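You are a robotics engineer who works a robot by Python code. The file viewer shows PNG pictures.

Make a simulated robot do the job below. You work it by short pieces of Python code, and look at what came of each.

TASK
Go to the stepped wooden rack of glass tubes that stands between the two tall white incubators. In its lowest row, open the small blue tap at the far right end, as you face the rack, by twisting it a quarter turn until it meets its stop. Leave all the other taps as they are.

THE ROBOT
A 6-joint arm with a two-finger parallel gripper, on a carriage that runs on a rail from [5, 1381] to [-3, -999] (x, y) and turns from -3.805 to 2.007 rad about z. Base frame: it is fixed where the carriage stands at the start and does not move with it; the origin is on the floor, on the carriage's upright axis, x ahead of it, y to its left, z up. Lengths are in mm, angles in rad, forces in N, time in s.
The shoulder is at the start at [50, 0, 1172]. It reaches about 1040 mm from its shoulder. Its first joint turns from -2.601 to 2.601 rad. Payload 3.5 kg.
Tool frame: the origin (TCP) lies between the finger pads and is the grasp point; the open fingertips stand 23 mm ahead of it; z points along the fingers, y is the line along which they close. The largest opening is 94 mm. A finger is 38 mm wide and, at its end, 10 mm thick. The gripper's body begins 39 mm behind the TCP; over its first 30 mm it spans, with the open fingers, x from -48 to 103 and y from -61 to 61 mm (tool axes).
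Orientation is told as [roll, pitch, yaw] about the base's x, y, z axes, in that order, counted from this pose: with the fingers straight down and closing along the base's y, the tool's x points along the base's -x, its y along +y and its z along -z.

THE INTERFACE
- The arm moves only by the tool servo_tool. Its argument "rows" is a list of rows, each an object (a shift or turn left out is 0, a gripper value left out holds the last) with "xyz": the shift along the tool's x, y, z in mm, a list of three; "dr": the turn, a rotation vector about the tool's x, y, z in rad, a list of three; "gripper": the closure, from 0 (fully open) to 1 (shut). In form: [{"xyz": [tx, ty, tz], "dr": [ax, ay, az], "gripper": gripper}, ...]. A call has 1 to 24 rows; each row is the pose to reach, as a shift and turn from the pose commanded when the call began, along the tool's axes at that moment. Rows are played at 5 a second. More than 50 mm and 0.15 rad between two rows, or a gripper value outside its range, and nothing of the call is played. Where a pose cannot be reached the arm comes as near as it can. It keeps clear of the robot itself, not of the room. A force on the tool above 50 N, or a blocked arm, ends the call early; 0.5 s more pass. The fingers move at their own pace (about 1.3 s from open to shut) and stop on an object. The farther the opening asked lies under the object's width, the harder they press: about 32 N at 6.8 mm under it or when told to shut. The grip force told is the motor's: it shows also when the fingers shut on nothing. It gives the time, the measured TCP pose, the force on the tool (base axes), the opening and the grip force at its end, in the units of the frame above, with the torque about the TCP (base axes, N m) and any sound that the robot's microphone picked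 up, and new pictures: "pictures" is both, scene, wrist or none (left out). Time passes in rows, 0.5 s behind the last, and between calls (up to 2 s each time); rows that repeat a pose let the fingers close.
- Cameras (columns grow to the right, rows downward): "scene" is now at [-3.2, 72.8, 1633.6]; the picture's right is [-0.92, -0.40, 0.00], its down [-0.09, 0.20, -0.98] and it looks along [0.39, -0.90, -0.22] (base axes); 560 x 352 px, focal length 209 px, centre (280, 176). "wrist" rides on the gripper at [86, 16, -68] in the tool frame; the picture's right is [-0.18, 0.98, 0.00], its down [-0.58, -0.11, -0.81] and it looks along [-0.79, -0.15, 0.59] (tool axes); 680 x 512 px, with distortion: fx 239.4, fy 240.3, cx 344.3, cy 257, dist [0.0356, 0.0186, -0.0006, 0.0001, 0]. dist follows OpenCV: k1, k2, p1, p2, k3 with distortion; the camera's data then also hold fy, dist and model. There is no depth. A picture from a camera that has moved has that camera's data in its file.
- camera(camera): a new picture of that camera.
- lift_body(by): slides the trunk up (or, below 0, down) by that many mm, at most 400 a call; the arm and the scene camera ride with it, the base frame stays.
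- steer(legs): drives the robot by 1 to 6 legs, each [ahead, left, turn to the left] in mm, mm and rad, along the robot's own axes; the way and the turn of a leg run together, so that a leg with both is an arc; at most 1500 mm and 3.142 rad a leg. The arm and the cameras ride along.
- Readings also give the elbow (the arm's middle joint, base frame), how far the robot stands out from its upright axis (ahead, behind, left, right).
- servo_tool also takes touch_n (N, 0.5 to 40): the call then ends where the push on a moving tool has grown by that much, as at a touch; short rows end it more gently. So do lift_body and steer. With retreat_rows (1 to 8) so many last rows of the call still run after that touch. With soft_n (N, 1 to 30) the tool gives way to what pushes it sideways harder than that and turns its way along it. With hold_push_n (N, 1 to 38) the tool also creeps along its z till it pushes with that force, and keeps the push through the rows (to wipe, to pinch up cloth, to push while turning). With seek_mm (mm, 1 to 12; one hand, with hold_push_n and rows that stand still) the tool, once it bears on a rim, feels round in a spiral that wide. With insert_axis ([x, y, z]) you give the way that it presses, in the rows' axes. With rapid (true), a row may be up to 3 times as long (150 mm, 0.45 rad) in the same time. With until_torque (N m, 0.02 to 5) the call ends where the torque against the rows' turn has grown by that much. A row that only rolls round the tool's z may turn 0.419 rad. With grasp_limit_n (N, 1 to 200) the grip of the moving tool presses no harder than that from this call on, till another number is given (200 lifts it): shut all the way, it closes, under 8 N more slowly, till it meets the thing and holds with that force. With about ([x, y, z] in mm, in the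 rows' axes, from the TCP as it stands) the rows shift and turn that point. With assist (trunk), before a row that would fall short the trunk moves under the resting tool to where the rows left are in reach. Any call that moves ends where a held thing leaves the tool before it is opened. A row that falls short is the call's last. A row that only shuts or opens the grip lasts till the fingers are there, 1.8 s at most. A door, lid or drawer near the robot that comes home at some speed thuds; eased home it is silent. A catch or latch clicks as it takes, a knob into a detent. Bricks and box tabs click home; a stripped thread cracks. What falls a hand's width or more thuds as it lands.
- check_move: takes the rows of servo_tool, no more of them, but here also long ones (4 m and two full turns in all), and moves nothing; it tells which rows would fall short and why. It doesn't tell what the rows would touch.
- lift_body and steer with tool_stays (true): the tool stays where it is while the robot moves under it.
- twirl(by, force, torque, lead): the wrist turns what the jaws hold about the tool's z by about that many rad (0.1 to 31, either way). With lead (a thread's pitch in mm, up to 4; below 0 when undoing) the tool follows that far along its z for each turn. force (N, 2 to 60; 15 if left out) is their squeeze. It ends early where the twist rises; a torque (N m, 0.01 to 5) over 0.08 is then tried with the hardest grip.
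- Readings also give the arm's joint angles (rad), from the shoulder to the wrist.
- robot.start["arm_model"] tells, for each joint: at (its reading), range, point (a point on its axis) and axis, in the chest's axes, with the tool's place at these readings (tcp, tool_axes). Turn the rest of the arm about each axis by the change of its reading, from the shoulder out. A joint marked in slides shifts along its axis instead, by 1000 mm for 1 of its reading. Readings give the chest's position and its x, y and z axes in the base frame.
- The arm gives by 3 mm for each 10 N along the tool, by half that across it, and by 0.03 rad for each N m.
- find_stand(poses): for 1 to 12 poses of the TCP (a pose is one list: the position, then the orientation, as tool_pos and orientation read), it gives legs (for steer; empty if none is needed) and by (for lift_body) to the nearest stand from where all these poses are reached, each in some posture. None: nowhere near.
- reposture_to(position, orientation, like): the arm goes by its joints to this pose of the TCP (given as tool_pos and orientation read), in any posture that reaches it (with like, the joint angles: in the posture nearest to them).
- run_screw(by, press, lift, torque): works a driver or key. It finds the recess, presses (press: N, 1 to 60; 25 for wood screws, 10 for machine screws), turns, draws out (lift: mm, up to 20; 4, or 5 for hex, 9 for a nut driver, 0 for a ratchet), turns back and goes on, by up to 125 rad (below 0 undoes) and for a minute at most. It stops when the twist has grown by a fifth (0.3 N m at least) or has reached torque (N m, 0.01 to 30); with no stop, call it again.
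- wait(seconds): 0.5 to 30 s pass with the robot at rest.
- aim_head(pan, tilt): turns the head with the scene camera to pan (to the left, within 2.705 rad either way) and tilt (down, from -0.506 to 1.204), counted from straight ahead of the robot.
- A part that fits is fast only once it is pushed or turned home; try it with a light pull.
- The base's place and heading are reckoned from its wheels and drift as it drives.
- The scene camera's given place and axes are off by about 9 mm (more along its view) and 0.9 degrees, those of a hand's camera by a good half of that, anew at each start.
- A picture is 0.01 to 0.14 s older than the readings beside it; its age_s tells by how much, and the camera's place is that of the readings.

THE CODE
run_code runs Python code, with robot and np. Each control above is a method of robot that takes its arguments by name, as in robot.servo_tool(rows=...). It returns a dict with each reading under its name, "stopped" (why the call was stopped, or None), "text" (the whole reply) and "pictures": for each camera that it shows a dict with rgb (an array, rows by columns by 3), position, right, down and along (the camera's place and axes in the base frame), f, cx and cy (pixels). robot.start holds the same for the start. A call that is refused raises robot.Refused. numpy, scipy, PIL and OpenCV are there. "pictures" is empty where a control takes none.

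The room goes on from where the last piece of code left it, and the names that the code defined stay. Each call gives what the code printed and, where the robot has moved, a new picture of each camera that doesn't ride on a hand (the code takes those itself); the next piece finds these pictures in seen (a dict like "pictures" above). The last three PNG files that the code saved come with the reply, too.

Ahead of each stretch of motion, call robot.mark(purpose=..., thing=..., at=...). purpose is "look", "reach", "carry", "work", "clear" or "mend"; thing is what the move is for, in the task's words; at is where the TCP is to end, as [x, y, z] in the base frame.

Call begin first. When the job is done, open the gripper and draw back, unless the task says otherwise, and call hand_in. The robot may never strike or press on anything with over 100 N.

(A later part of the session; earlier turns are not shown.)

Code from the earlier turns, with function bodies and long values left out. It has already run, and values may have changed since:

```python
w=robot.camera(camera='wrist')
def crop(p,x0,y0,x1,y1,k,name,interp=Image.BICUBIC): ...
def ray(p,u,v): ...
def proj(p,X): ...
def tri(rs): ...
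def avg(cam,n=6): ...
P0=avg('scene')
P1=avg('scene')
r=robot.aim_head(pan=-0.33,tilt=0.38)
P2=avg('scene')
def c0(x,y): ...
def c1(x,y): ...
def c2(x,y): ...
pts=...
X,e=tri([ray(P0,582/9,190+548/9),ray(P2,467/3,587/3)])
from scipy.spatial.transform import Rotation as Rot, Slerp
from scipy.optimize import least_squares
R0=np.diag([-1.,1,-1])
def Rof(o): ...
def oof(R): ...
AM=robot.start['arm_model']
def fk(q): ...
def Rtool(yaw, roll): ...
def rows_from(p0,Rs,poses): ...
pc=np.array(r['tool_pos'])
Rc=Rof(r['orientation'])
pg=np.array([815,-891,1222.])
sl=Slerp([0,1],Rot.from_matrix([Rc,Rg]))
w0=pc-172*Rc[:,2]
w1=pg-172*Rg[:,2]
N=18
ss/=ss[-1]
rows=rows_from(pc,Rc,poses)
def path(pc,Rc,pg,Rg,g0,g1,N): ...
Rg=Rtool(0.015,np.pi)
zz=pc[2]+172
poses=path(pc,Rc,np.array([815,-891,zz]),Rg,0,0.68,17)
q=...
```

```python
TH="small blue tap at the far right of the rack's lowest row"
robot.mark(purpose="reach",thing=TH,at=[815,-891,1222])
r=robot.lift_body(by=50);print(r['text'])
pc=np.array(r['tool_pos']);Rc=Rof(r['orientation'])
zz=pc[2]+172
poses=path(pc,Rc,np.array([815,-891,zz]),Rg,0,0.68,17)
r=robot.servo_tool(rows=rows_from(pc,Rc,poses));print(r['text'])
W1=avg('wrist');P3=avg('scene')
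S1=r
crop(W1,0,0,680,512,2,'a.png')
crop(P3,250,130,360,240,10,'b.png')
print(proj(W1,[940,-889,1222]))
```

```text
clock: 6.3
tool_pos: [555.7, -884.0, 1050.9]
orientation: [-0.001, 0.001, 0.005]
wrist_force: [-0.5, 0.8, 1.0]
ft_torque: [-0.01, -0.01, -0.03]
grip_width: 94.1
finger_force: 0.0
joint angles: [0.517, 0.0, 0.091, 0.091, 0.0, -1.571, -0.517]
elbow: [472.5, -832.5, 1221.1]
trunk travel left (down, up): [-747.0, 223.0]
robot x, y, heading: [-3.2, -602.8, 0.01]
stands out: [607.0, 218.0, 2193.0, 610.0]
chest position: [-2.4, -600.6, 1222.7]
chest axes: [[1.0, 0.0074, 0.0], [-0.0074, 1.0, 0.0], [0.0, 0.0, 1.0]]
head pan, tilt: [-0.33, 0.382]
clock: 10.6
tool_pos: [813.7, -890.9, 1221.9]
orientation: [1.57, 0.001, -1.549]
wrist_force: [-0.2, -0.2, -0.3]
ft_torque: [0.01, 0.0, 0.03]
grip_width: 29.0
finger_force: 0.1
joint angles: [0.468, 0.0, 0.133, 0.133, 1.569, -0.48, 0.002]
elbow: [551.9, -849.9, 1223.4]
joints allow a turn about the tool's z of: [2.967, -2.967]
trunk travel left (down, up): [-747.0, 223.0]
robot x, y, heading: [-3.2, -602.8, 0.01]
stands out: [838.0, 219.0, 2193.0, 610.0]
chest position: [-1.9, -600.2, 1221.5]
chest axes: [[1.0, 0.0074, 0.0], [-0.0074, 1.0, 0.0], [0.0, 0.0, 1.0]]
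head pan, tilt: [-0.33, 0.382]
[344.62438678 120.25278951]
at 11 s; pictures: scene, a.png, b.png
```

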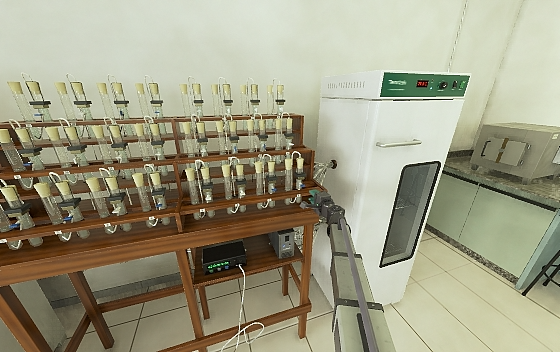

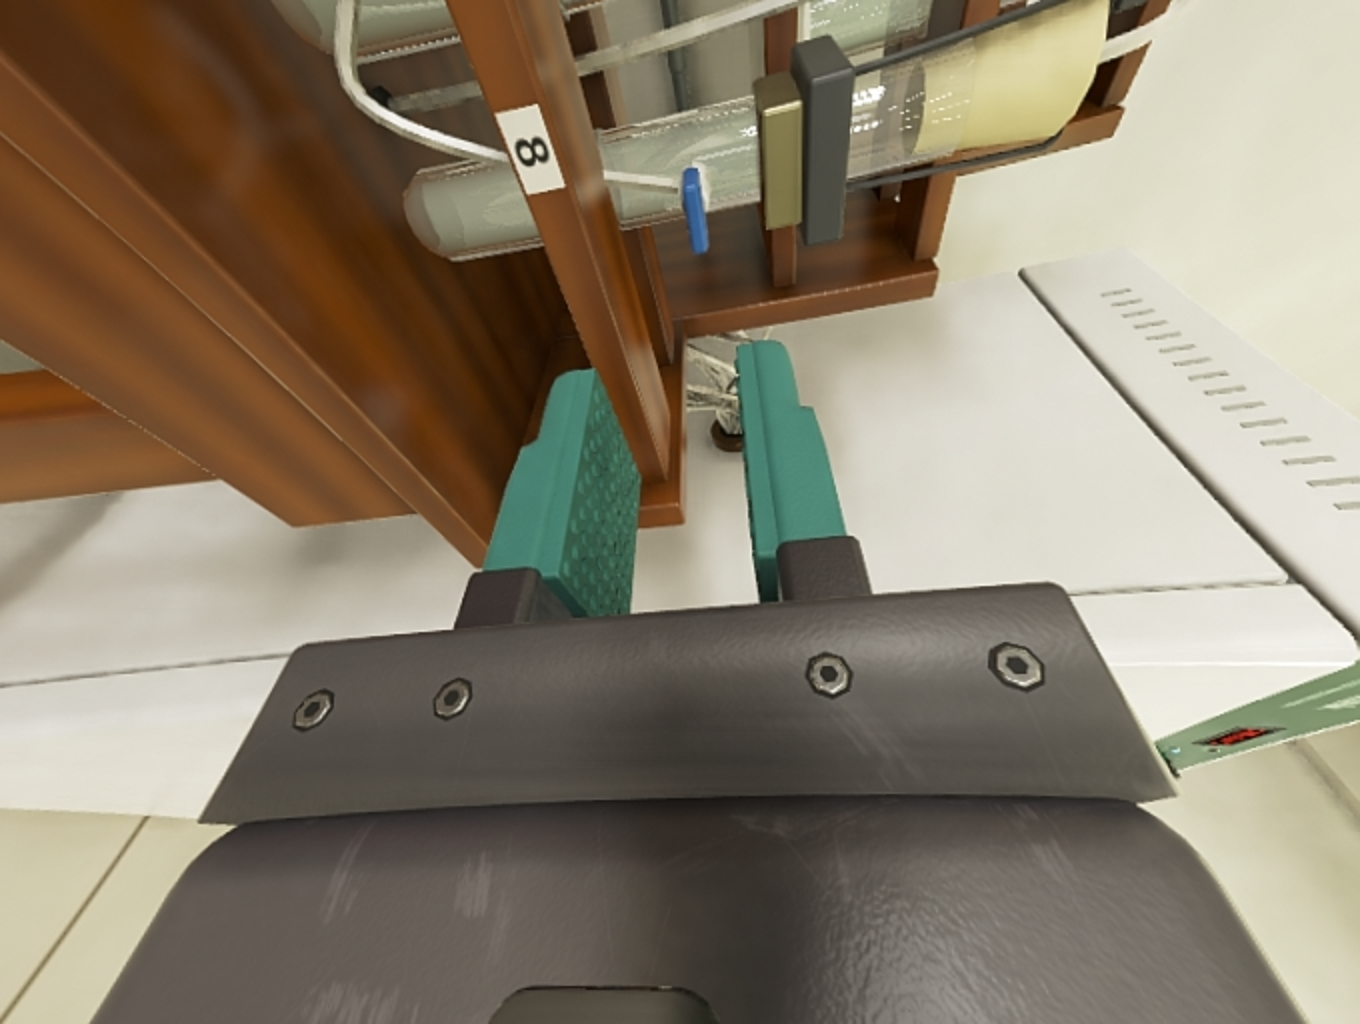

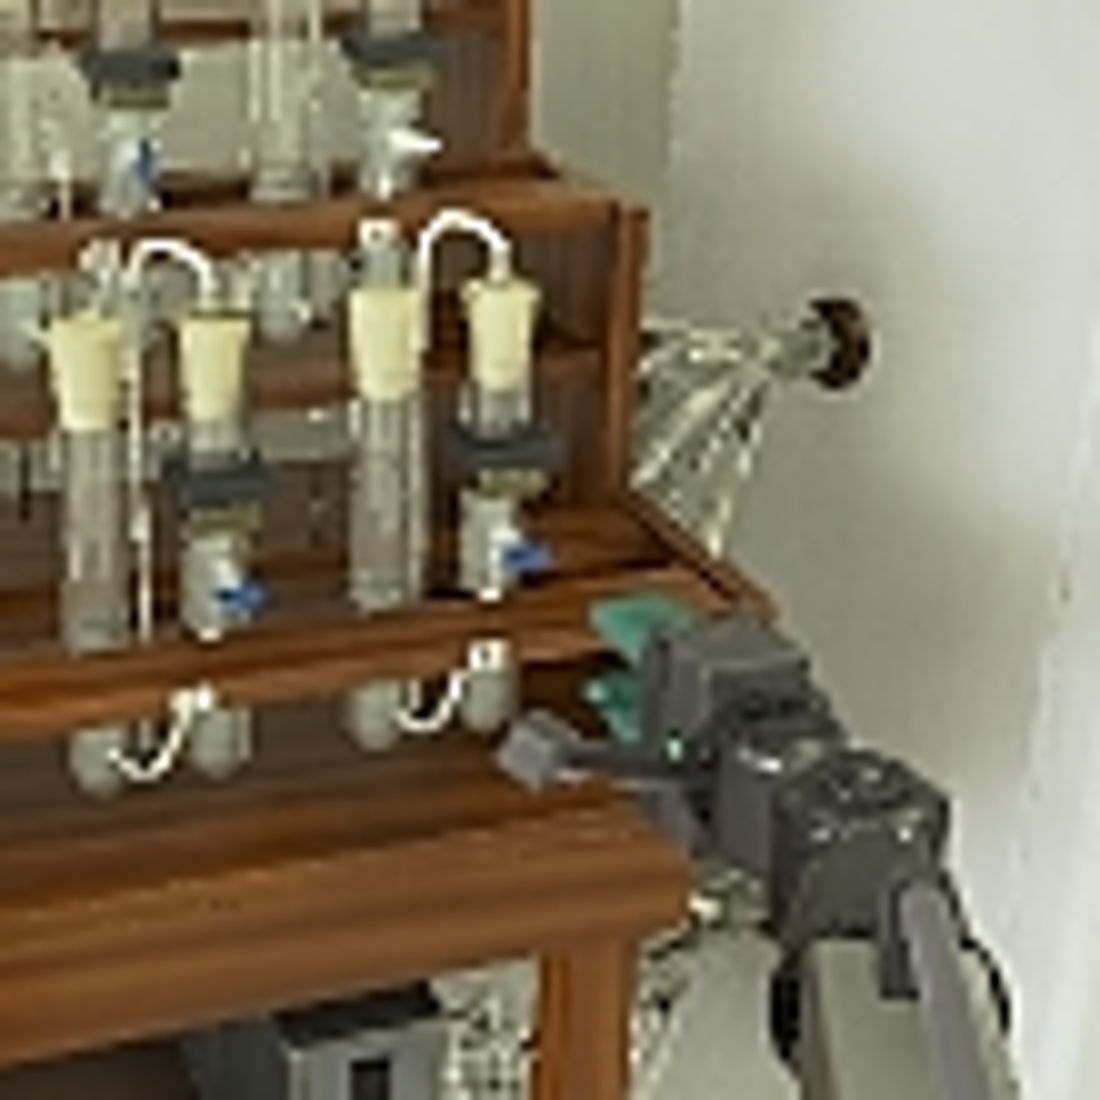

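```python
crop(W1,300,60,400,150,12,'a.png')
crop(W1,200,0,480,290,4,'b.png')
print({k:v for k,v in W1.items() if k!='rgb'})
o,d=ray(W1,347,105)
for x in (920,930,940,950,960,970): print(o+d*(x-o[0])/d[0])
print(tri([ray(W1,347.5,105),ray(P3,302.7,185.7)]))
Rc=Rof(r['orientation']);pc=np.array(r['tool_pos'])
for t in ([0,20,23],[0,-20,23],[86,16,-68],[0,0,-172]):
    print(t,(proj(P3,pc+Rc@t)-[250,130])*10)
```

```text
{'position': array([ 745.2, -806.9, 1238.1]), 'right': array([ 0.0048, -0.1843,  0.9829]), 'down': array([-0.7938, -0.5985, -0.1083]), 'along': array([ 0.6082, -0.7796, -0.1491]), 'f': 239.4, 'cx': 344.3, 'cy': 257.0, 'fy': 240.3, 'dist': array([ 0.0356,  0.0186, -0.0006,  0.0001,  0.    ]), 'model': 'radial', 'age_s': 0.025}
[ 920.         -871.89596092 1226.84634853]
[ 930.         -875.61426532 1226.20254696]
[ 940.         -879.33256972 1225.55874539]
[ 950.         -883.05087412 1224.91494382]
[ 960.         -886.76917852 1224.27114225]
[ 970.         -890.48748292 1223.62734068]
(array([ 926.67121446, -875.60838754, 1226.95894067]), [np.float64(1.1209304728004894), np.float64(1.1209304728005756)])
[0, 20, 23] [634.51131597 600.37681538]
[0, -20, 23] [629.4290547  676.75482678]
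[86, 16, -68] [553.81920252 728.67032158]
[0, 0, -172] [870.81199426 852.38143356]
at 11 s; pictures: a.png, b.png
```

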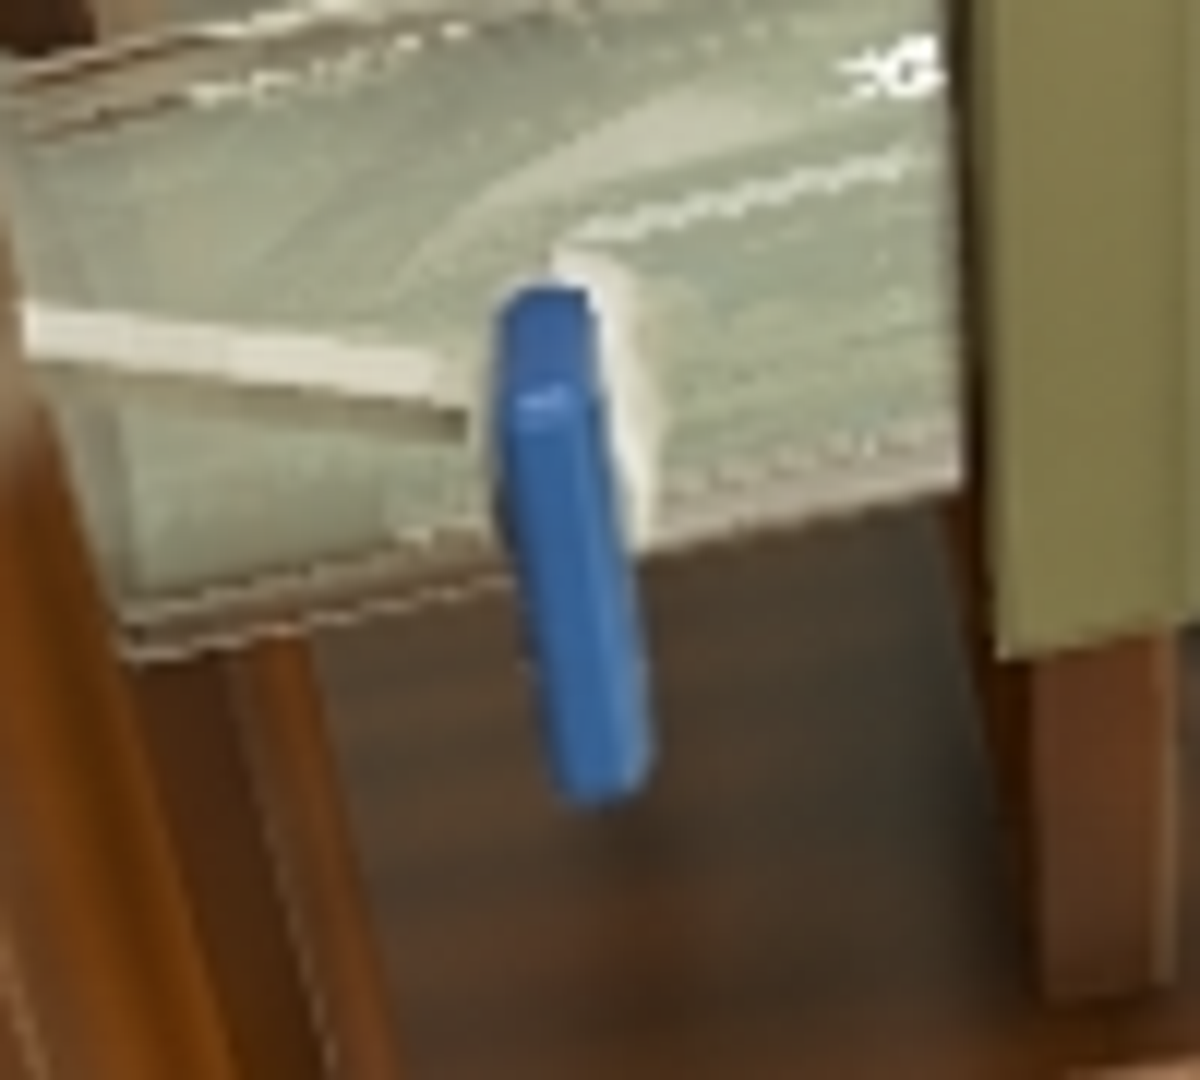

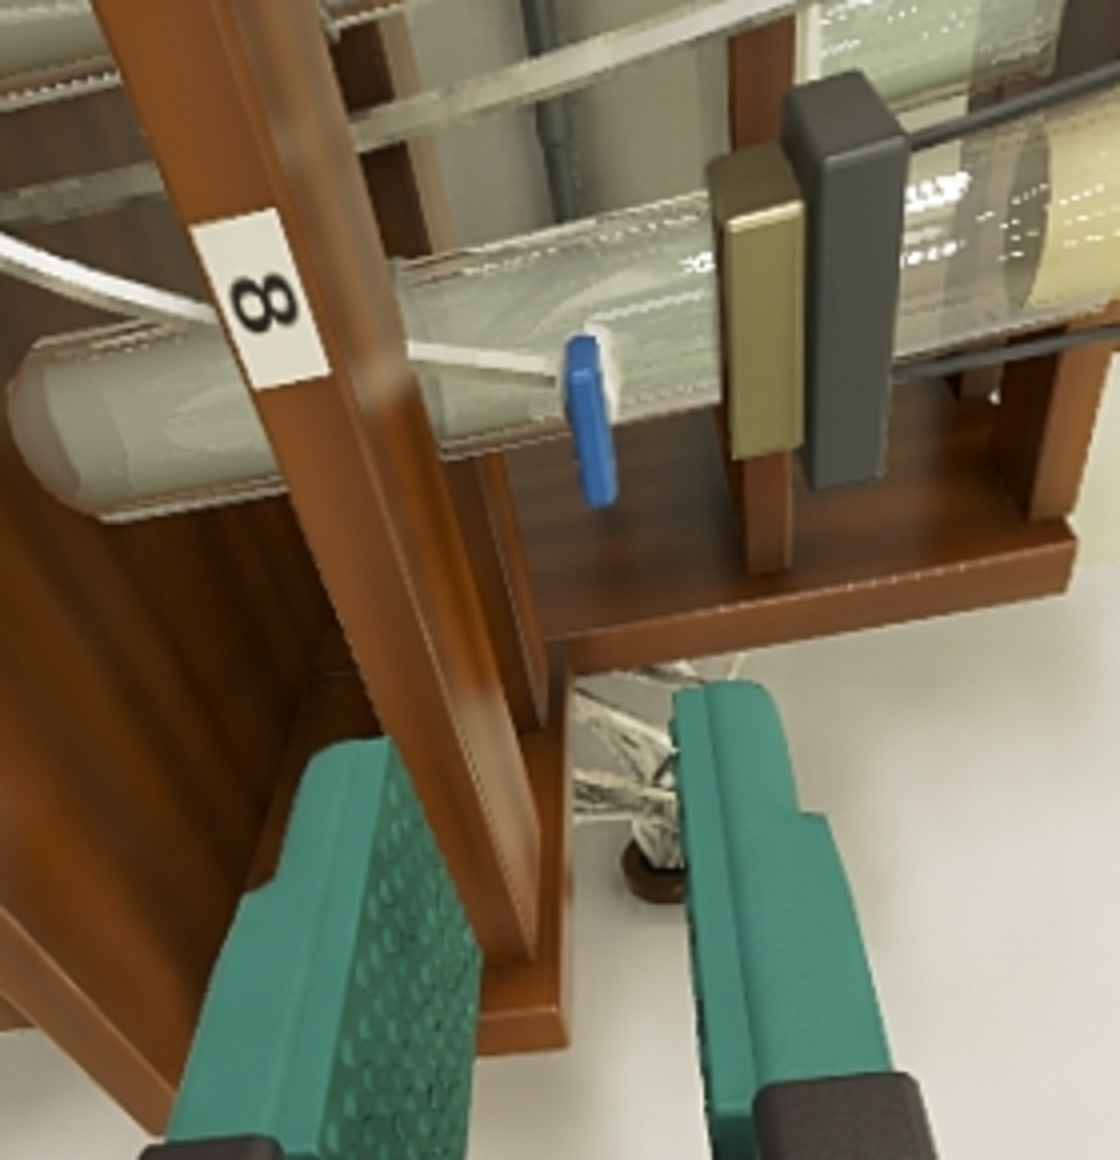

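```python
robot.mark(purpose="reach",thing=TH,at=[868,-879,1222])
pc=np.array(r['tool_pos']);Rc=Rof(r['orientation'])
pg=np.array([868,-879,pc[2]])
poses=[(pc+(pg-pc)*s_,Rc,0.68+0.09*min(1,s_*2)) for s_ in (0.2,0.5,0.8,1)]
r=robot.servo_tool(rows=rows_from(pc,Rc,poses));print(r['text'])
W2=avg('wrist');P4=avg('scene');S2=r
crop(W2,0,0,680,512,2,'a.png')
crop(W2,200,0,480,290,4,'b.png')
crop(W2,300,90,400,190,12,'c.png')
print({k:v for k,v in W2.items() if k!='rgb'})
```

```text
clock: 11.9
tool_pos: [870.2, -879.5, 1222.1]
orientation: [1.572, 0.001, -1.552]
wrist_force: [-1.2, 0.2, 0.3]
ft_torque: [0.0, 0.02, 0.0]
grip_width: 22.0
finger_force: 0.0
joint angles: [0.417, 0.0, 0.155, 0.155, 1.571, -0.431, 0.002]
elbow: [606.0, -846.1, 1224.4]
joints allow a turn about the tool's z of: [2.967, -2.967]
trunk travel left (down, up): [-747.0, 223.0]
robot x, y, heading: [-3.2, -602.8, 0.01]
stands out: [894.0, 219.0, 2193.0, 610.0]
chest position: [-2.0, -600.1, 1221.5]
chest axes: [[1.0, 0.0074, 0.0001], [-0.0074, 1.0, 0.0], [-0.0001, 0.0, 1.0]]
head pan, tilt: [-0.33, 0.382]
{'position': array([ 800.7, -795.9, 1238. ]), 'right': array([ 0.0034, -0.1853,  0.9827]), 'down': array([-0.7947, -0.597 , -0.1098]), 'along': array([ 0.607 , -0.7806, -0.1492]), 'f': 239.4, 'cx': 344.3, 'cy': 257.0, 'fy': 240.3, 'dist': array([ 0.0356,  0.0186, -0.0006,  0.0001,  0.    ]), 'model': 'radial', 'age_s': 0.028}
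at 12 s; pictures: scene, a.png, b.png, c.png
```

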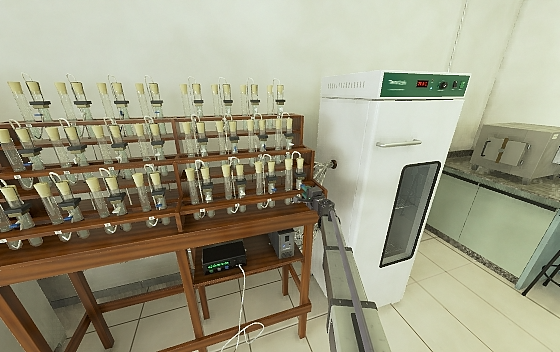

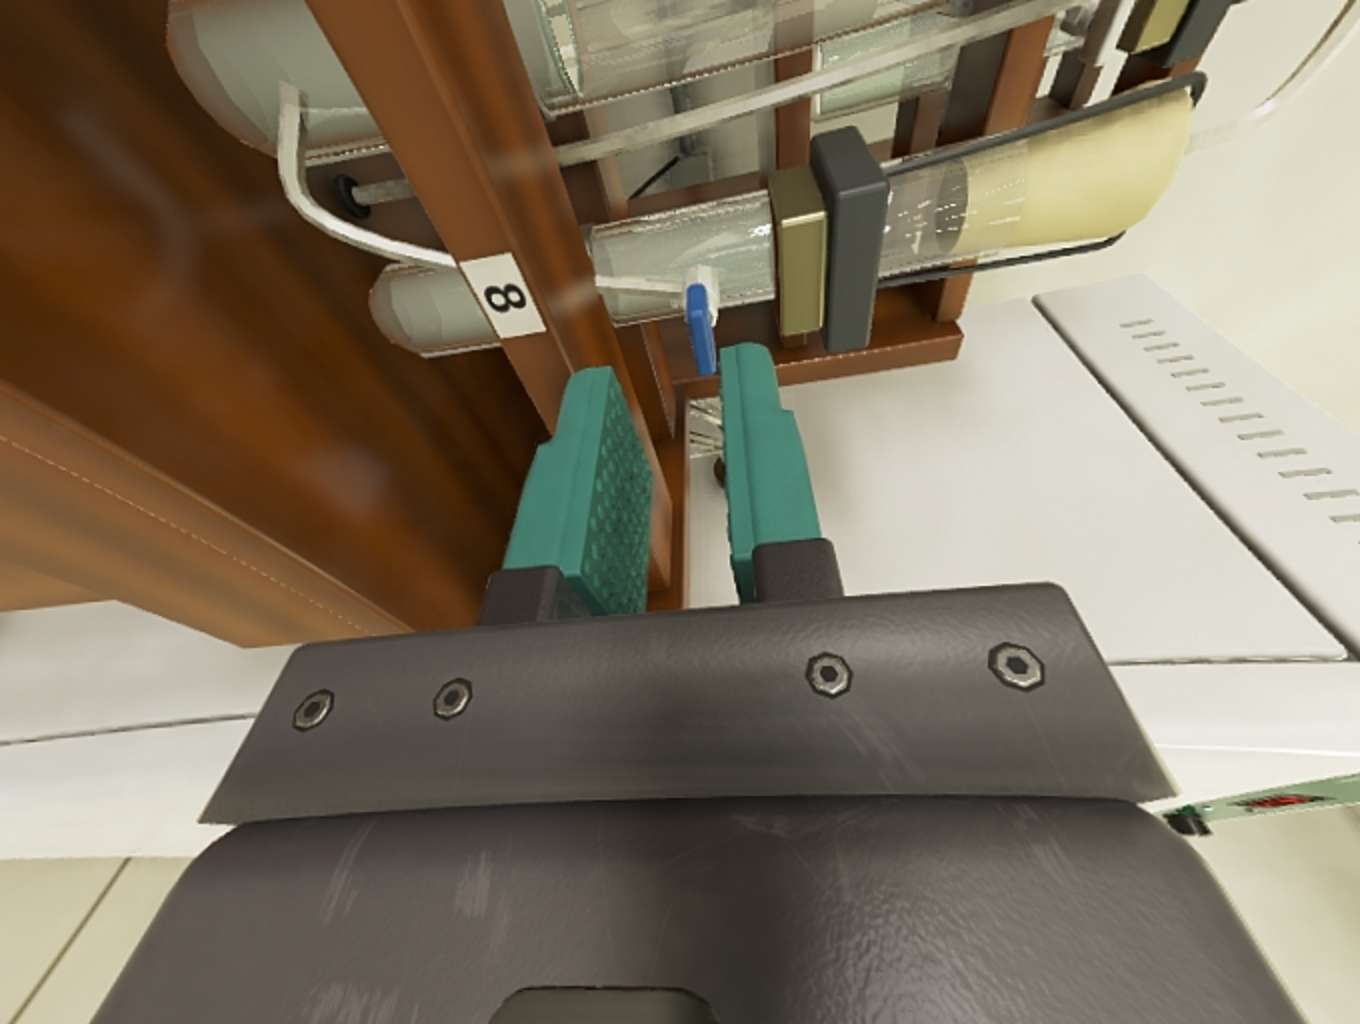

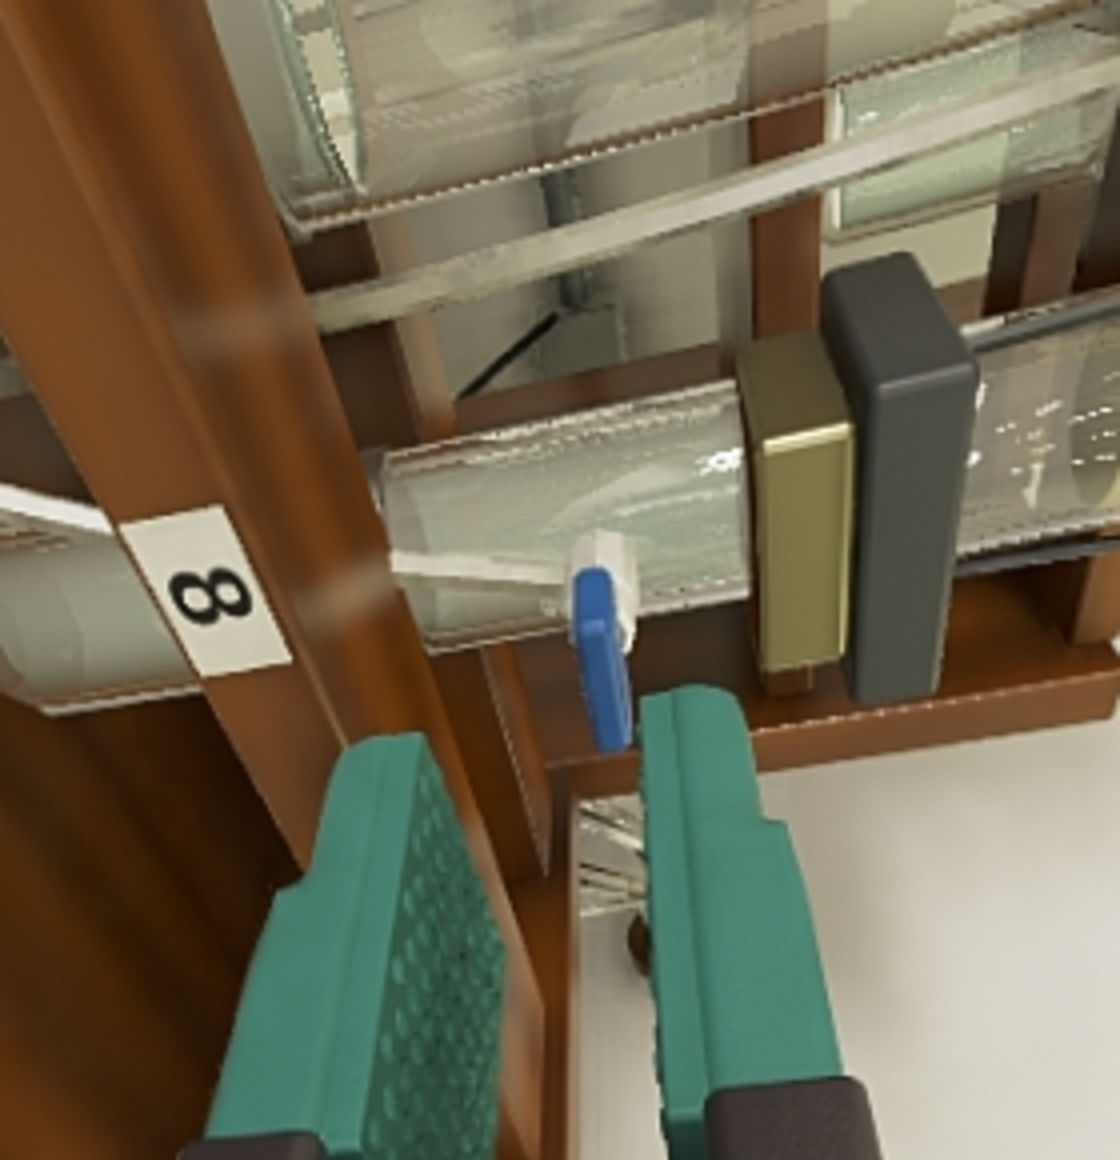

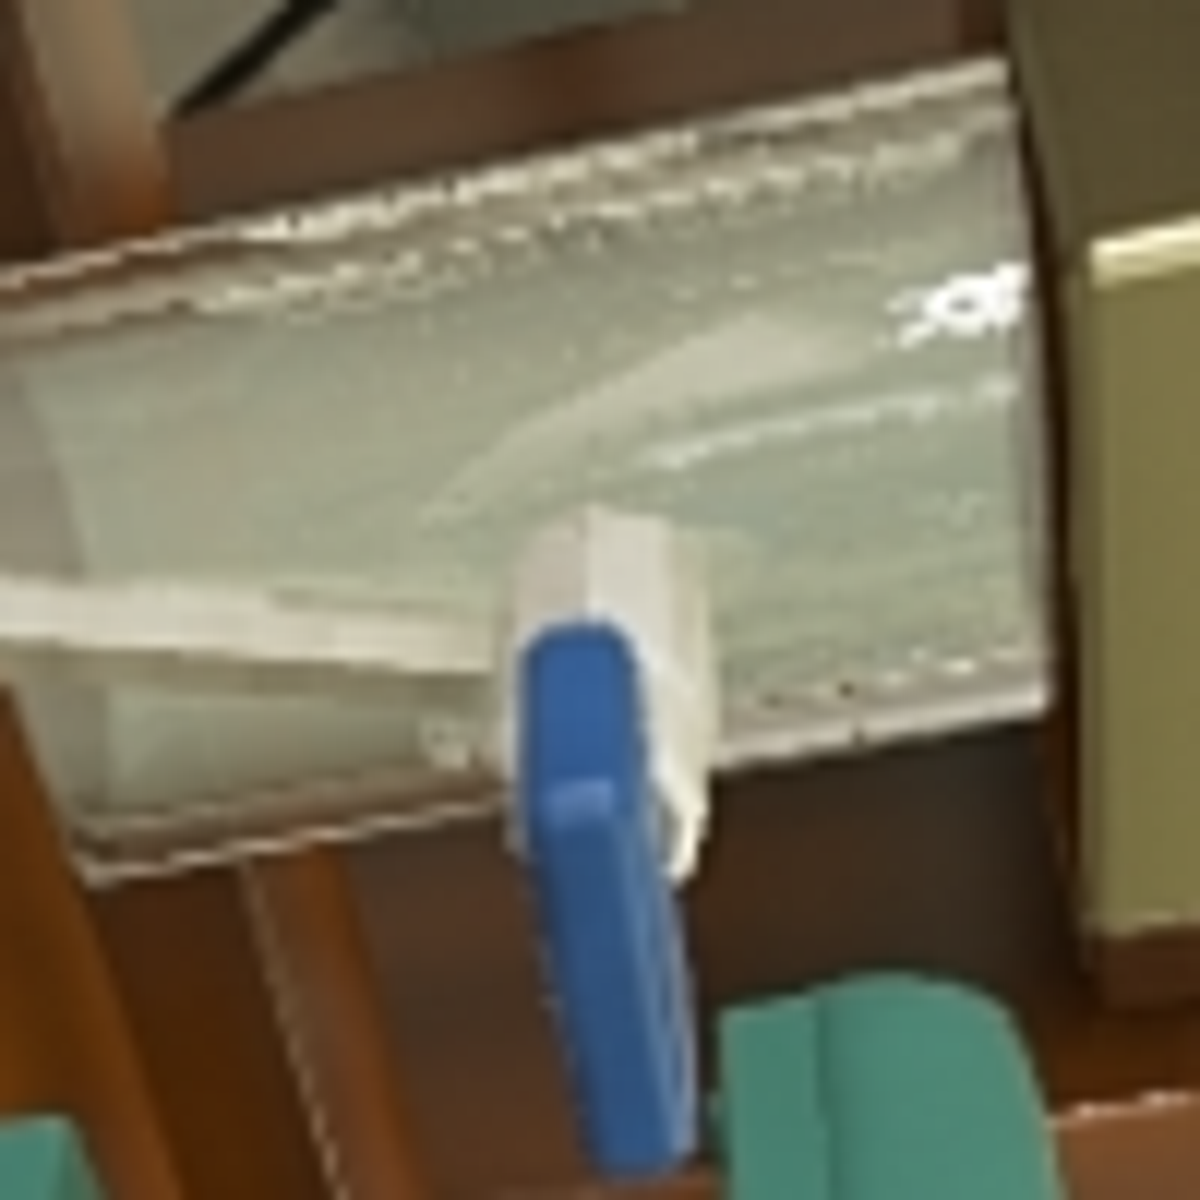

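```python
W0=w['pictures']['wrist']
a1=lambda x,y:(300+x/12,60+y/12)
a2=lambda x,y:(300+x/12,90+y/12)
b=lambda x,y:(200+x/4,y/4)
M={'h_front_left':(a1(548,402),a2(578,800)),'h_front_right':(a1(597,803),a2(637,1178)),'h_back_left':(a1(550,286),a2(580,622)),
'body_back_left':(a1(555,245),a2(590,507)),
'lab1':(b(191,226),b(120,524)),'lab2':(b(275,208),b(222,504)),'lab3':(b(330,374),b(291,662)),'lab4':(b(256,391),b(202,677)),
'brass_fl':(b(728,220),b(764,440)),'brass_fr':(b(735,459),b(762,671)),'side_corner':(b(568,1045),(688/2,640/2)),
'corner2':((936/2,260/2),(960/2,323/2)),'inc':((1020/2,272/2),(1033/2,298/2)),'apron':((293/2,526/2),(245/2,647/2))}
for k,(u1,u2) in M.items():
    X,e=tri([ray(W1,*u1),ray(W2,*u2)]);print(k,X.round(1),np.round(e,2))
def camtool(W,S):
    R=Rof(S['orientation']);p=np.array(S['tool_pos'])
    c=dict(W);c['position']=R.T@(W['position']-p)
    for k in('right','down','along'):c[k]=R.T@W[k]
    return c
for W,S in((W0,robot.start),(W1,S1),(W2,S2)):
    c=camtool(W,S);print(c['position'].round(1),c['right'].round(4),c['down'].round(4),c['along'].round(4))
    g=S['grip_width']/2
    print([proj(c,[x,y,23]).round(1) for y in(-g,g) for x in(19,-19)])
    pp,RR=fk(S['joint angles']);print('fk',pp.round(1),S['tool_pos'])
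crop(W0,130,180,290,330,8,'a.png');crop(W0,420,140,580,310,8,'b.png');crop(W2,240,160,430,320,7,'c.png')
```

```text
h_front_left [ 925.5 -867.4 1226.5] [0.25 0.25]
h_front_right [ 924.2 -887.3 1226. ] [0.13 0.13]
h_back_left [ 940.6 -867.  1226.7] [0.2 0.2]
body_back_left [ 960.9 -871.3 1226.5] [0.01 0.01]
lab1 [ 906.5 -836.5 1180.4] [0.13 0.13]
lab2 [ 907.6 -836.8 1191.7] [0.16 0.16]
lab3 [ 906.4 -854.4 1191.7] [0.25 0.25]
lab4 [ 906.6 -854.6 1180.1] [0.29 0.29]
brass_fl [ 953.3 -860.2 1252.8] [0.01 0.01]
brass_fr [ 951.7 -895.8 1251.8] [0.45 0.45]
side_corner [ 883.7 -990.7 1200.7] [0.02 0.02]
corner2 [1066.5 -984.5 1365. ] [0.12 0.12]
inc [ 1464.  -1247.6  1642.7] [0.06 0.06]
apron [ 884.2 -960.6 1014.7] [0.01 0.01]
[ 85.3  15.4 -68.7] [-1.822e-01  9.833e-01 -6.000e-04] [-0.5823 -0.1084 -0.8057] [-0.7922 -0.1465  0.5923]
[array([241.4, 197.4]), array([274.5, 246.5]), array([446.7, 164.7]), array([435.4, 226.7])]
fk [ 555.9 -287.5 -172. ] [556.0, -287.5, 1000.1]
[ 85.5  16.1 -66.7] [-0.1834  0.9831 -0.    ] [-0.5812 -0.1084 -0.8066] [-0.7928 -0.1478  0.5912]
[array([305.4, 190.5]), array([325.7, 242.8]), array([368.5, 180.6]), array([375.3, 236.8])]
fk [ 8.163e+02 -2.983e+02 -1.000e-01] [813.7, -890.9, 1221.9]
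[ 84.9  15.9 -67.9] [-0.1843  0.9829  0.0011] [-0.5821 -0.1082 -0.8059] [-0.792  -0.1491  0.592 ]
[array([313.3, 186.9]), array([332. , 240.1]), array([361.1, 179.3]), array([369.6, 235.5])]
fk [ 8.711e+02 -2.851e+02  1.000e-01] [870.2, -879.5, 1222.1]
at 12 s; pictures: a.png, b.png, c.png
```

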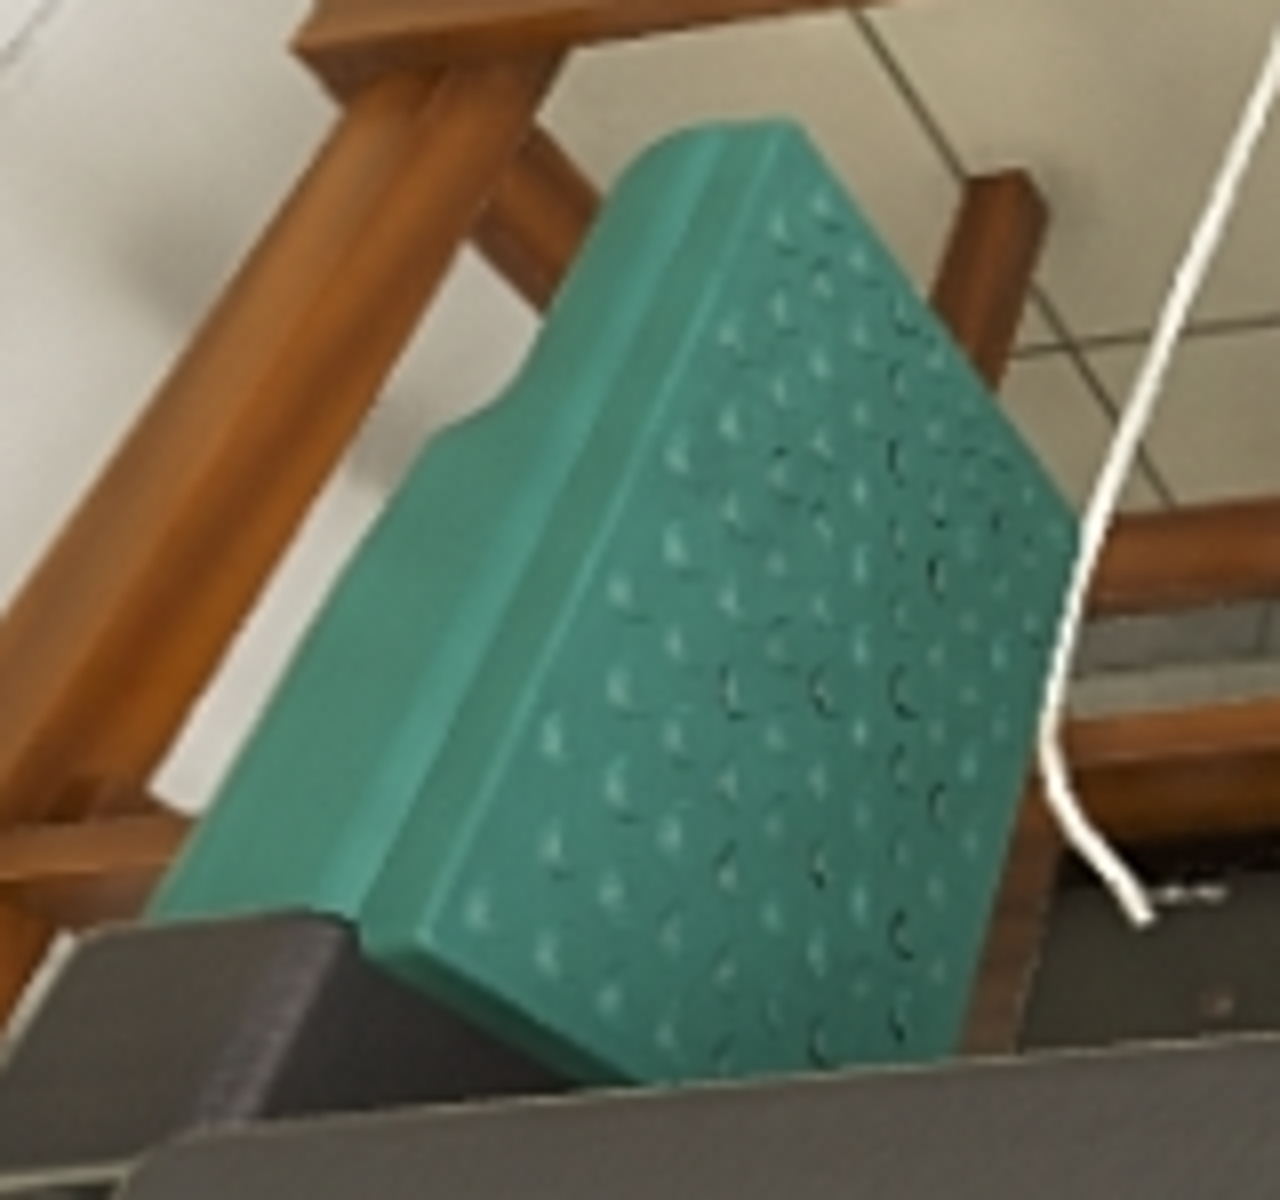

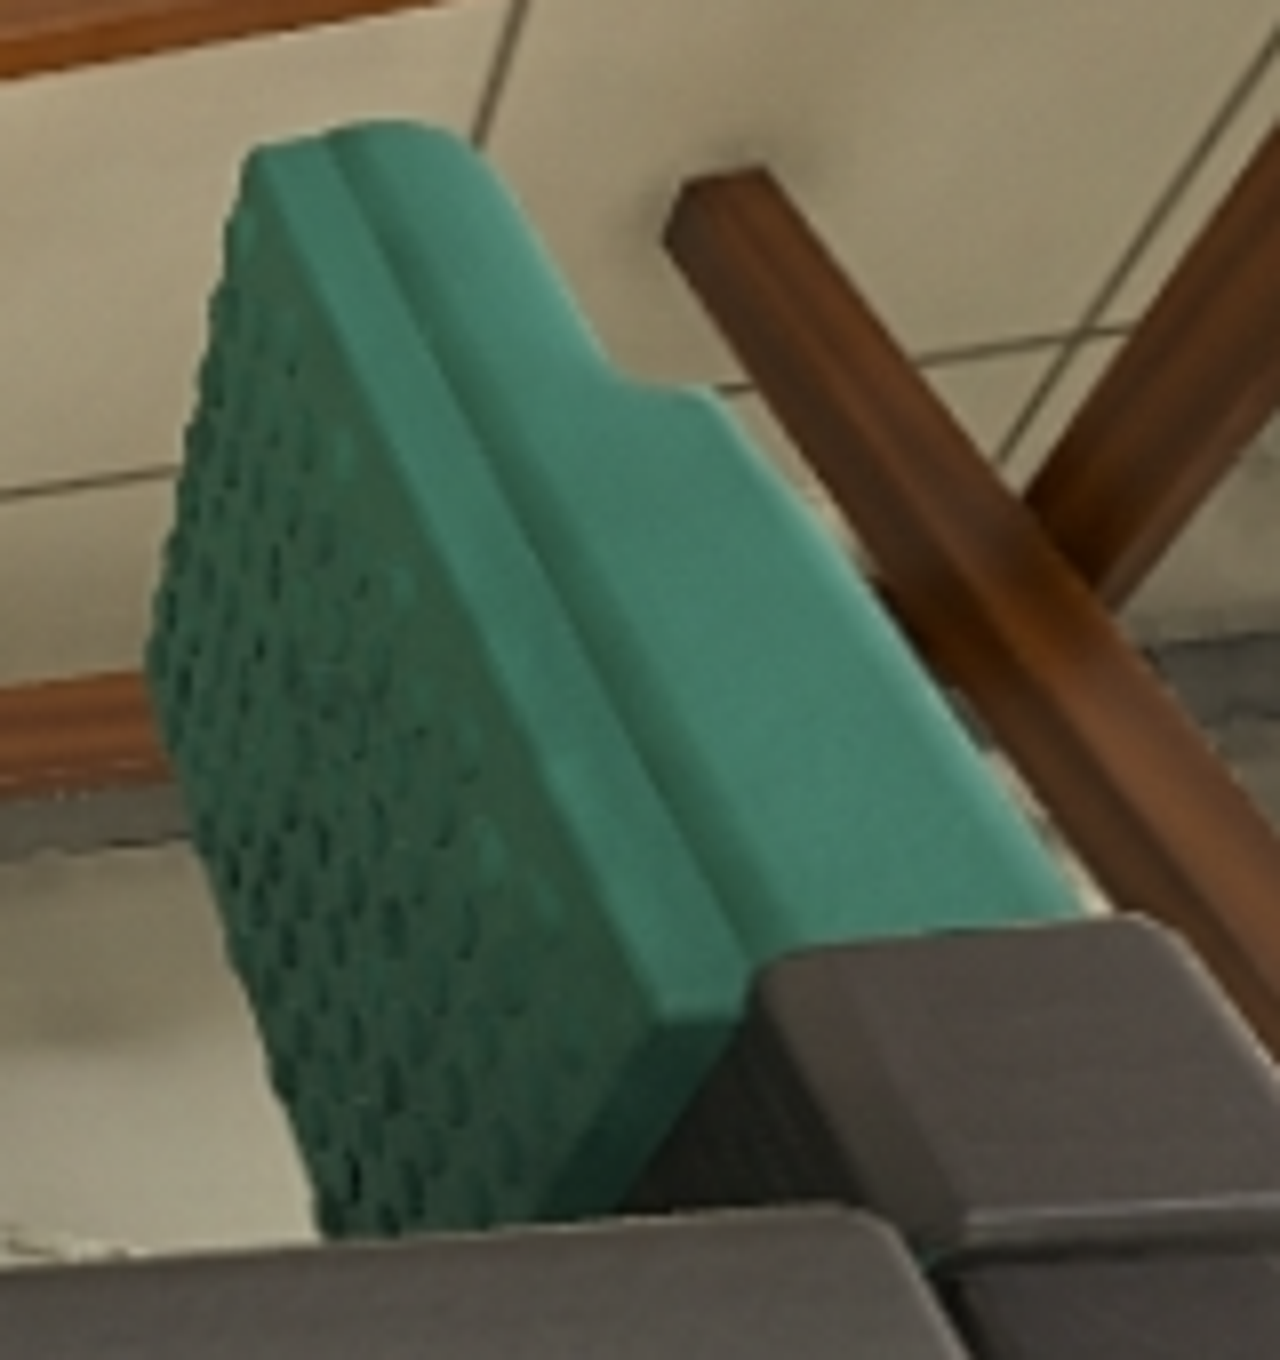

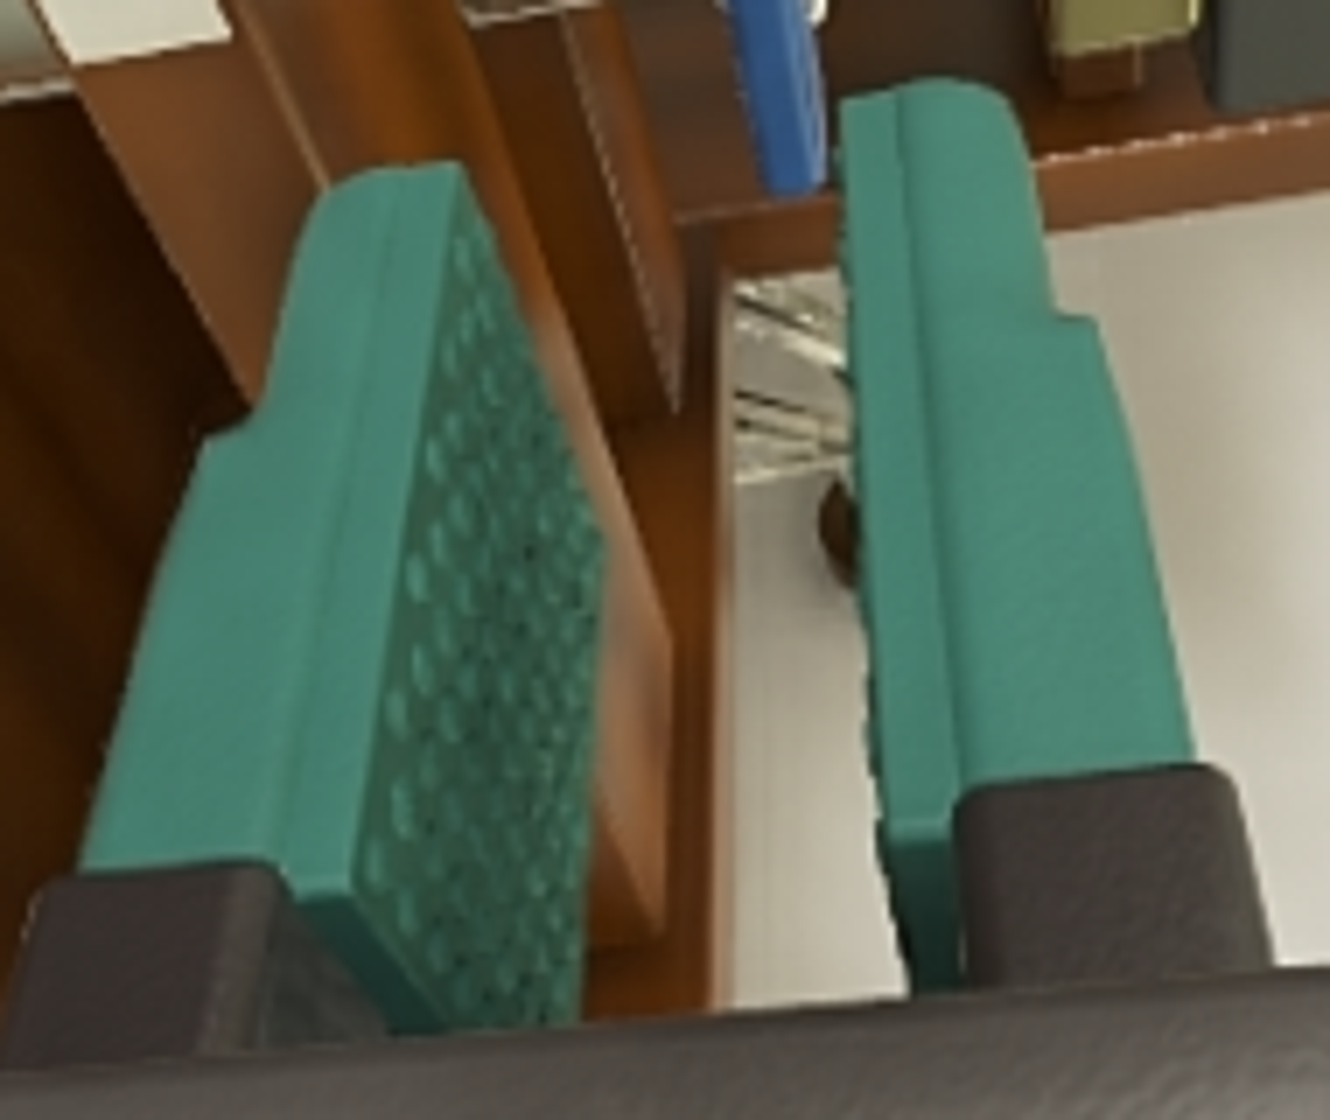

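```python
C0=camtool(W2,S2)
Rm=Rot.from_matrix([np.c_[c['right'],c['down'],c['along']] for c in (camtool(W0,robot.start),camtool(W1,S1),C0)]).mean().as_matrix()
tm=np.array([85.6,15.9,-67.9])
def mk(R,t):
    c={k:W2[k] for k in('f','fy','cx','cy','dist')};c.update(position=t,right=R[:,0],down=R[:,1],along=R[:,2]);return c
fa=lambda x,y:(130+x/8,180+y/8);fb=lambda x,y:(420+x/8,140+y/8);fc=lambda x,y:(240+x/7,160+y/7)
obs=[(94.1,-1,1,0,fa(797,117)),(94.1,-1,-1,0,fa(1090,530)),(94.1,-1,1,1,fa(422,945)),
(94.1,1,1,0,fb(250,146)),(94.1,1,-1,0,fb(146,665)),(94.1,1,1,1,fb(660,1022)),
(22,-1,1,0,fc(460,159)),(22,-1,-1,0,fc(607,545)),(22,-1,1,1,fc(350,893)),(22,1,1,0,fc(839,100)),(22,1,1,1,fc(888,838)),
(29,-1,1,0,b(388,735)),(29,1,1,0,b(673,691))]
# rack-parallel lines (pixels) in W1, W2
L1=[[b(90,0),b(383,735)],[b(275,208),b(531,955)],[(0,128/2),(484/2,566/2)]]
keys=[k for k in M if k!='side_corner']
def unpack(x):
    dR=Rot.from_rotvec(x[3:6]).as_matrix();Ct=mk(dR@Rm,tm+x[:3])
    cams=[];tools=[]
    for i,W in enumerate((W1,W2)):
        Rw=Rot.from_matrix(np.c_[W['right'],W['down'],W['along']]).as_matrix();Rt=Rw@Rm.T;pt=W['position']-Rt@tm
        Rt=Rot.from_rotvec(x[13+6*i:16+6*i]).as_matrix()@Rt;pt=pt+x[10+6*i:13+6*i]
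        tools.append((pt,Rt));cams.append(mk(Rt@dR@Rm,pt+Rt@(tm+x[:3])))
    return Ct,cams,tools
def res(x):
    Ct,cams,tools=unpack(x);e=[x[:3]/3,x[3:6]/0.006,x[6:10]/[0.4,0.7,0.5,5]]
    for g,sy,sx,rear,uv in obs:
        X=[sx*(19+x[6]),sy*(g/2+0.5+x[7]),(-20+x[9]) if rear else 23+x[8]]
        e.append((proj(Ct,X)-uv)/0.5)
    for i,S in enumerate((S1,S2)):
        e+= [x[10+6*i:13+6*i]/0.6,x[13+6*i:16+6*i]/0.001,(tools[i][0]-S['tool_pos'])/0.7]
    for j,k in enumerate(keys):
        for c,uv in zip(cams,M[k]): e.append((proj(c,x[22+3*j:25+3*j])-uv)/0.5)
    return np.concatenate(e)
x0=np.r_[np.zeros(22),np.concatenate([tri([ray(W1,*M[k][0]),ray(W2,*M[k][1])])[0] for k in keys])]
sol=least_squares(res,x0,x_scale='jac');x=sol.x
sd=np.sqrt(np.diag(np.linalg.inv(sol.jac.T@sol.jac)))
print(sol.cost,x[:10].round(3),sd[:10].round(3))
Ct,cams,tools=unpack(x)
print([ (t[0].round(1),oof(t[1]).round(4)) for t in tools])
for j,k in enumerate(keys):print(k,x[22+3*j:25+3*j].round(1),sd[22+3*j:25+3*j].round(1))
def head(c,u1,u2):
    n=np.cross(ray(c,*u1)[1],ray(c,*u2)[1]);d=np.cross(n,[0,0,1]);d*=np.sign(d[1]);return np.arctan2(-d[0],d[1])
for l in L1: print('heading',head(cams[0],*l))
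print(head(cams[0],(0,340/2),(293/2,526/2)),head(cams[1],(308/2,0),(545/2,432/2)),head(cams[1],(0,436/2),(390/2,634/2)))
```

```text
15.385973021169331 [-6.357e+00  6.540e-01  2.881e+00 -1.000e-03  3.000e-03  1.000e-03
 -4.530e-01  4.060e-01  7.000e-03 -8.660e+00] [0.33  0.231 0.656 0.002 0.003 0.002 0.133 0.103 0.491 0.553]
[(array([ 814.4, -890.9, 1221.8]), array([ 1.5701e+00,  8.0000e-04, -1.5498e+00])), (array([ 870.2, -879.9, 1222.2]), array([ 1.5711,  0.0022, -1.5517]))]
h_front_left [ 929.2 -873.3 1227.2] [2.7 1.3 0.5]
h_front_right [ 928.2 -893.4 1226.6] [2.7 1.6 0.5]
h_back_left [ 944.4 -872.9 1227.4] [3.1 1.4 0.5]
body_back_left [ 964.8 -877.1 1227.2] [3.7 1.5 0.5]
lab1 [ 910.9 -842.5 1180.6] [2.3 0.8 1.1]
lab2 [ 911.9 -842.8 1192. ] [2.4 0.8 0.9]
lab3 [ 910.7 -860.6 1192. ] [2.3 1.  0.9]
lab4 [ 911.2 -860.8 1180.1] [2.3 1.  1. ]
brass_fl [ 956.8 -865.9 1253.6] [3.5 1.3 0.5]
brass_fr [ 955.1 -901.5 1252.5] [3.4 1.9 0.5]
corner2 [1071.  -990.6 1366.3] [7.5 4.8 3.3]
inc [ 1469.3 -1252.9  1644.5] [37.6 24.3 22.1]
apron [ 889.  -967.7 1012.9] [2.  2.7 3.7]
heading -0.035821271691626556
heading 0.012342714675677697
heading 0.013373644609740455
6.50854659925726e-05 -0.056667586129993196 0.023662559364643843
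at 12 s; pictures: none, as the robot has not moved
```

```python
robot.mark(purpose="reach",thing=TH,at=[917,-883.5,1227])
r=robot.lift_body(by=5);print(r['tool_pos'],r['orientation'],r['trunk travel left (down, up)'])
pc=np.array([869.8,-879.6,1227.1]);Rc=Rtool(0.0195,np.pi)
pg=np.array([917,-883.5,1227.1])
poses=[(pc+(pg-pc)*np.array([s_,min(1,s_*1.5),s_]),Rtool(0.0195-0.008*min(1,s_*1.5),np.pi),None) for s_ in (0.25,0.5,0.75,1)]
r=robot.servo_tool(rows=rows_from(pc,Rc,poses),touch_n=4);print(r['text'])
W3=avg('wrist');P5=avg('scene');S3=r
crop(W3,0,0,680,512,2,'a.png')
crop(W3,200,100,480,330,5,'b.png')
crop(W3,295,150,395,250,12,'c.png')
def camfix(W):
    Rw=Rot.from_matrix(np.c_[W['right'],W['down'],W['along']]).as_matrix();Rt=Rw@Rm.T;pt=W['position']-Rt@tm
    return mk(Rt@Rot.from_rotvec(x[3:6]).as_matrix()@Rm,pt+Rt@(tm+x[:3])),pt
c3,pt=camfix(W3);print(pt)
for j,k in enumerate(keys):print(k,proj(c3,x[22+3*j:25+3*j]).round(1))
```

```text
[870.3, -880.4, 1227.7] [1.569, 0.003, -1.551] [-752.0, 218.0]
clock: 14.8
tool_pos: [919.0, -883.6, 1228.5]
orientation: [1.57, 0.002, -1.559]
wrist_force: [1.0, 0.2, -0.2]
ft_torque: [-0.01, 0.01, 0.02]
grip_width: 22.0
finger_force: 0.1
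joint angles: [0.394, 0.0, 0.178, 0.178, 1.571, -0.398, 0.002]
elbow: [655.9, -847.4, 1229.0]
joints allow a turn about the tool's z of: [2.967, -2.967]
trunk travel left (down, up): [-752.0, 218.0]
robot x, y, heading: [-3.3, -602.8, 0.01]
stands out: [943.0, 219.0, 2193.0, 610.0]
chest position: [-1.9, -601.1, 1226.9]
chest axes: [[1.0, 0.0074, -0.0001], [-0.0074, 1.0, 0.0], [0.0001, 0.0, 1.0]]
head pan, tilt: [-0.33, 0.382]
[ 918.17533663 -881.94901854 1227.23941511]
h_front_left [336.6 215. ]
h_front_right [344.1 246.3]
h_back_left [337.6 191.7]
body_back_left [339.5 173.6]
lab1 [165.3 203.2]
lab2 [201.6 196.9]
lab3 [233.3 238.1]
lab4 [204.3 241.4]
brass_fl [390.9 152.9]
brass_fr [391.1 213.3]
corner2 [490.2 183.9]
inc [522.4 155.3]
apron [ 70.  388.6]
at 15 s; pictures: scene, a.png, b.png, c.png
```

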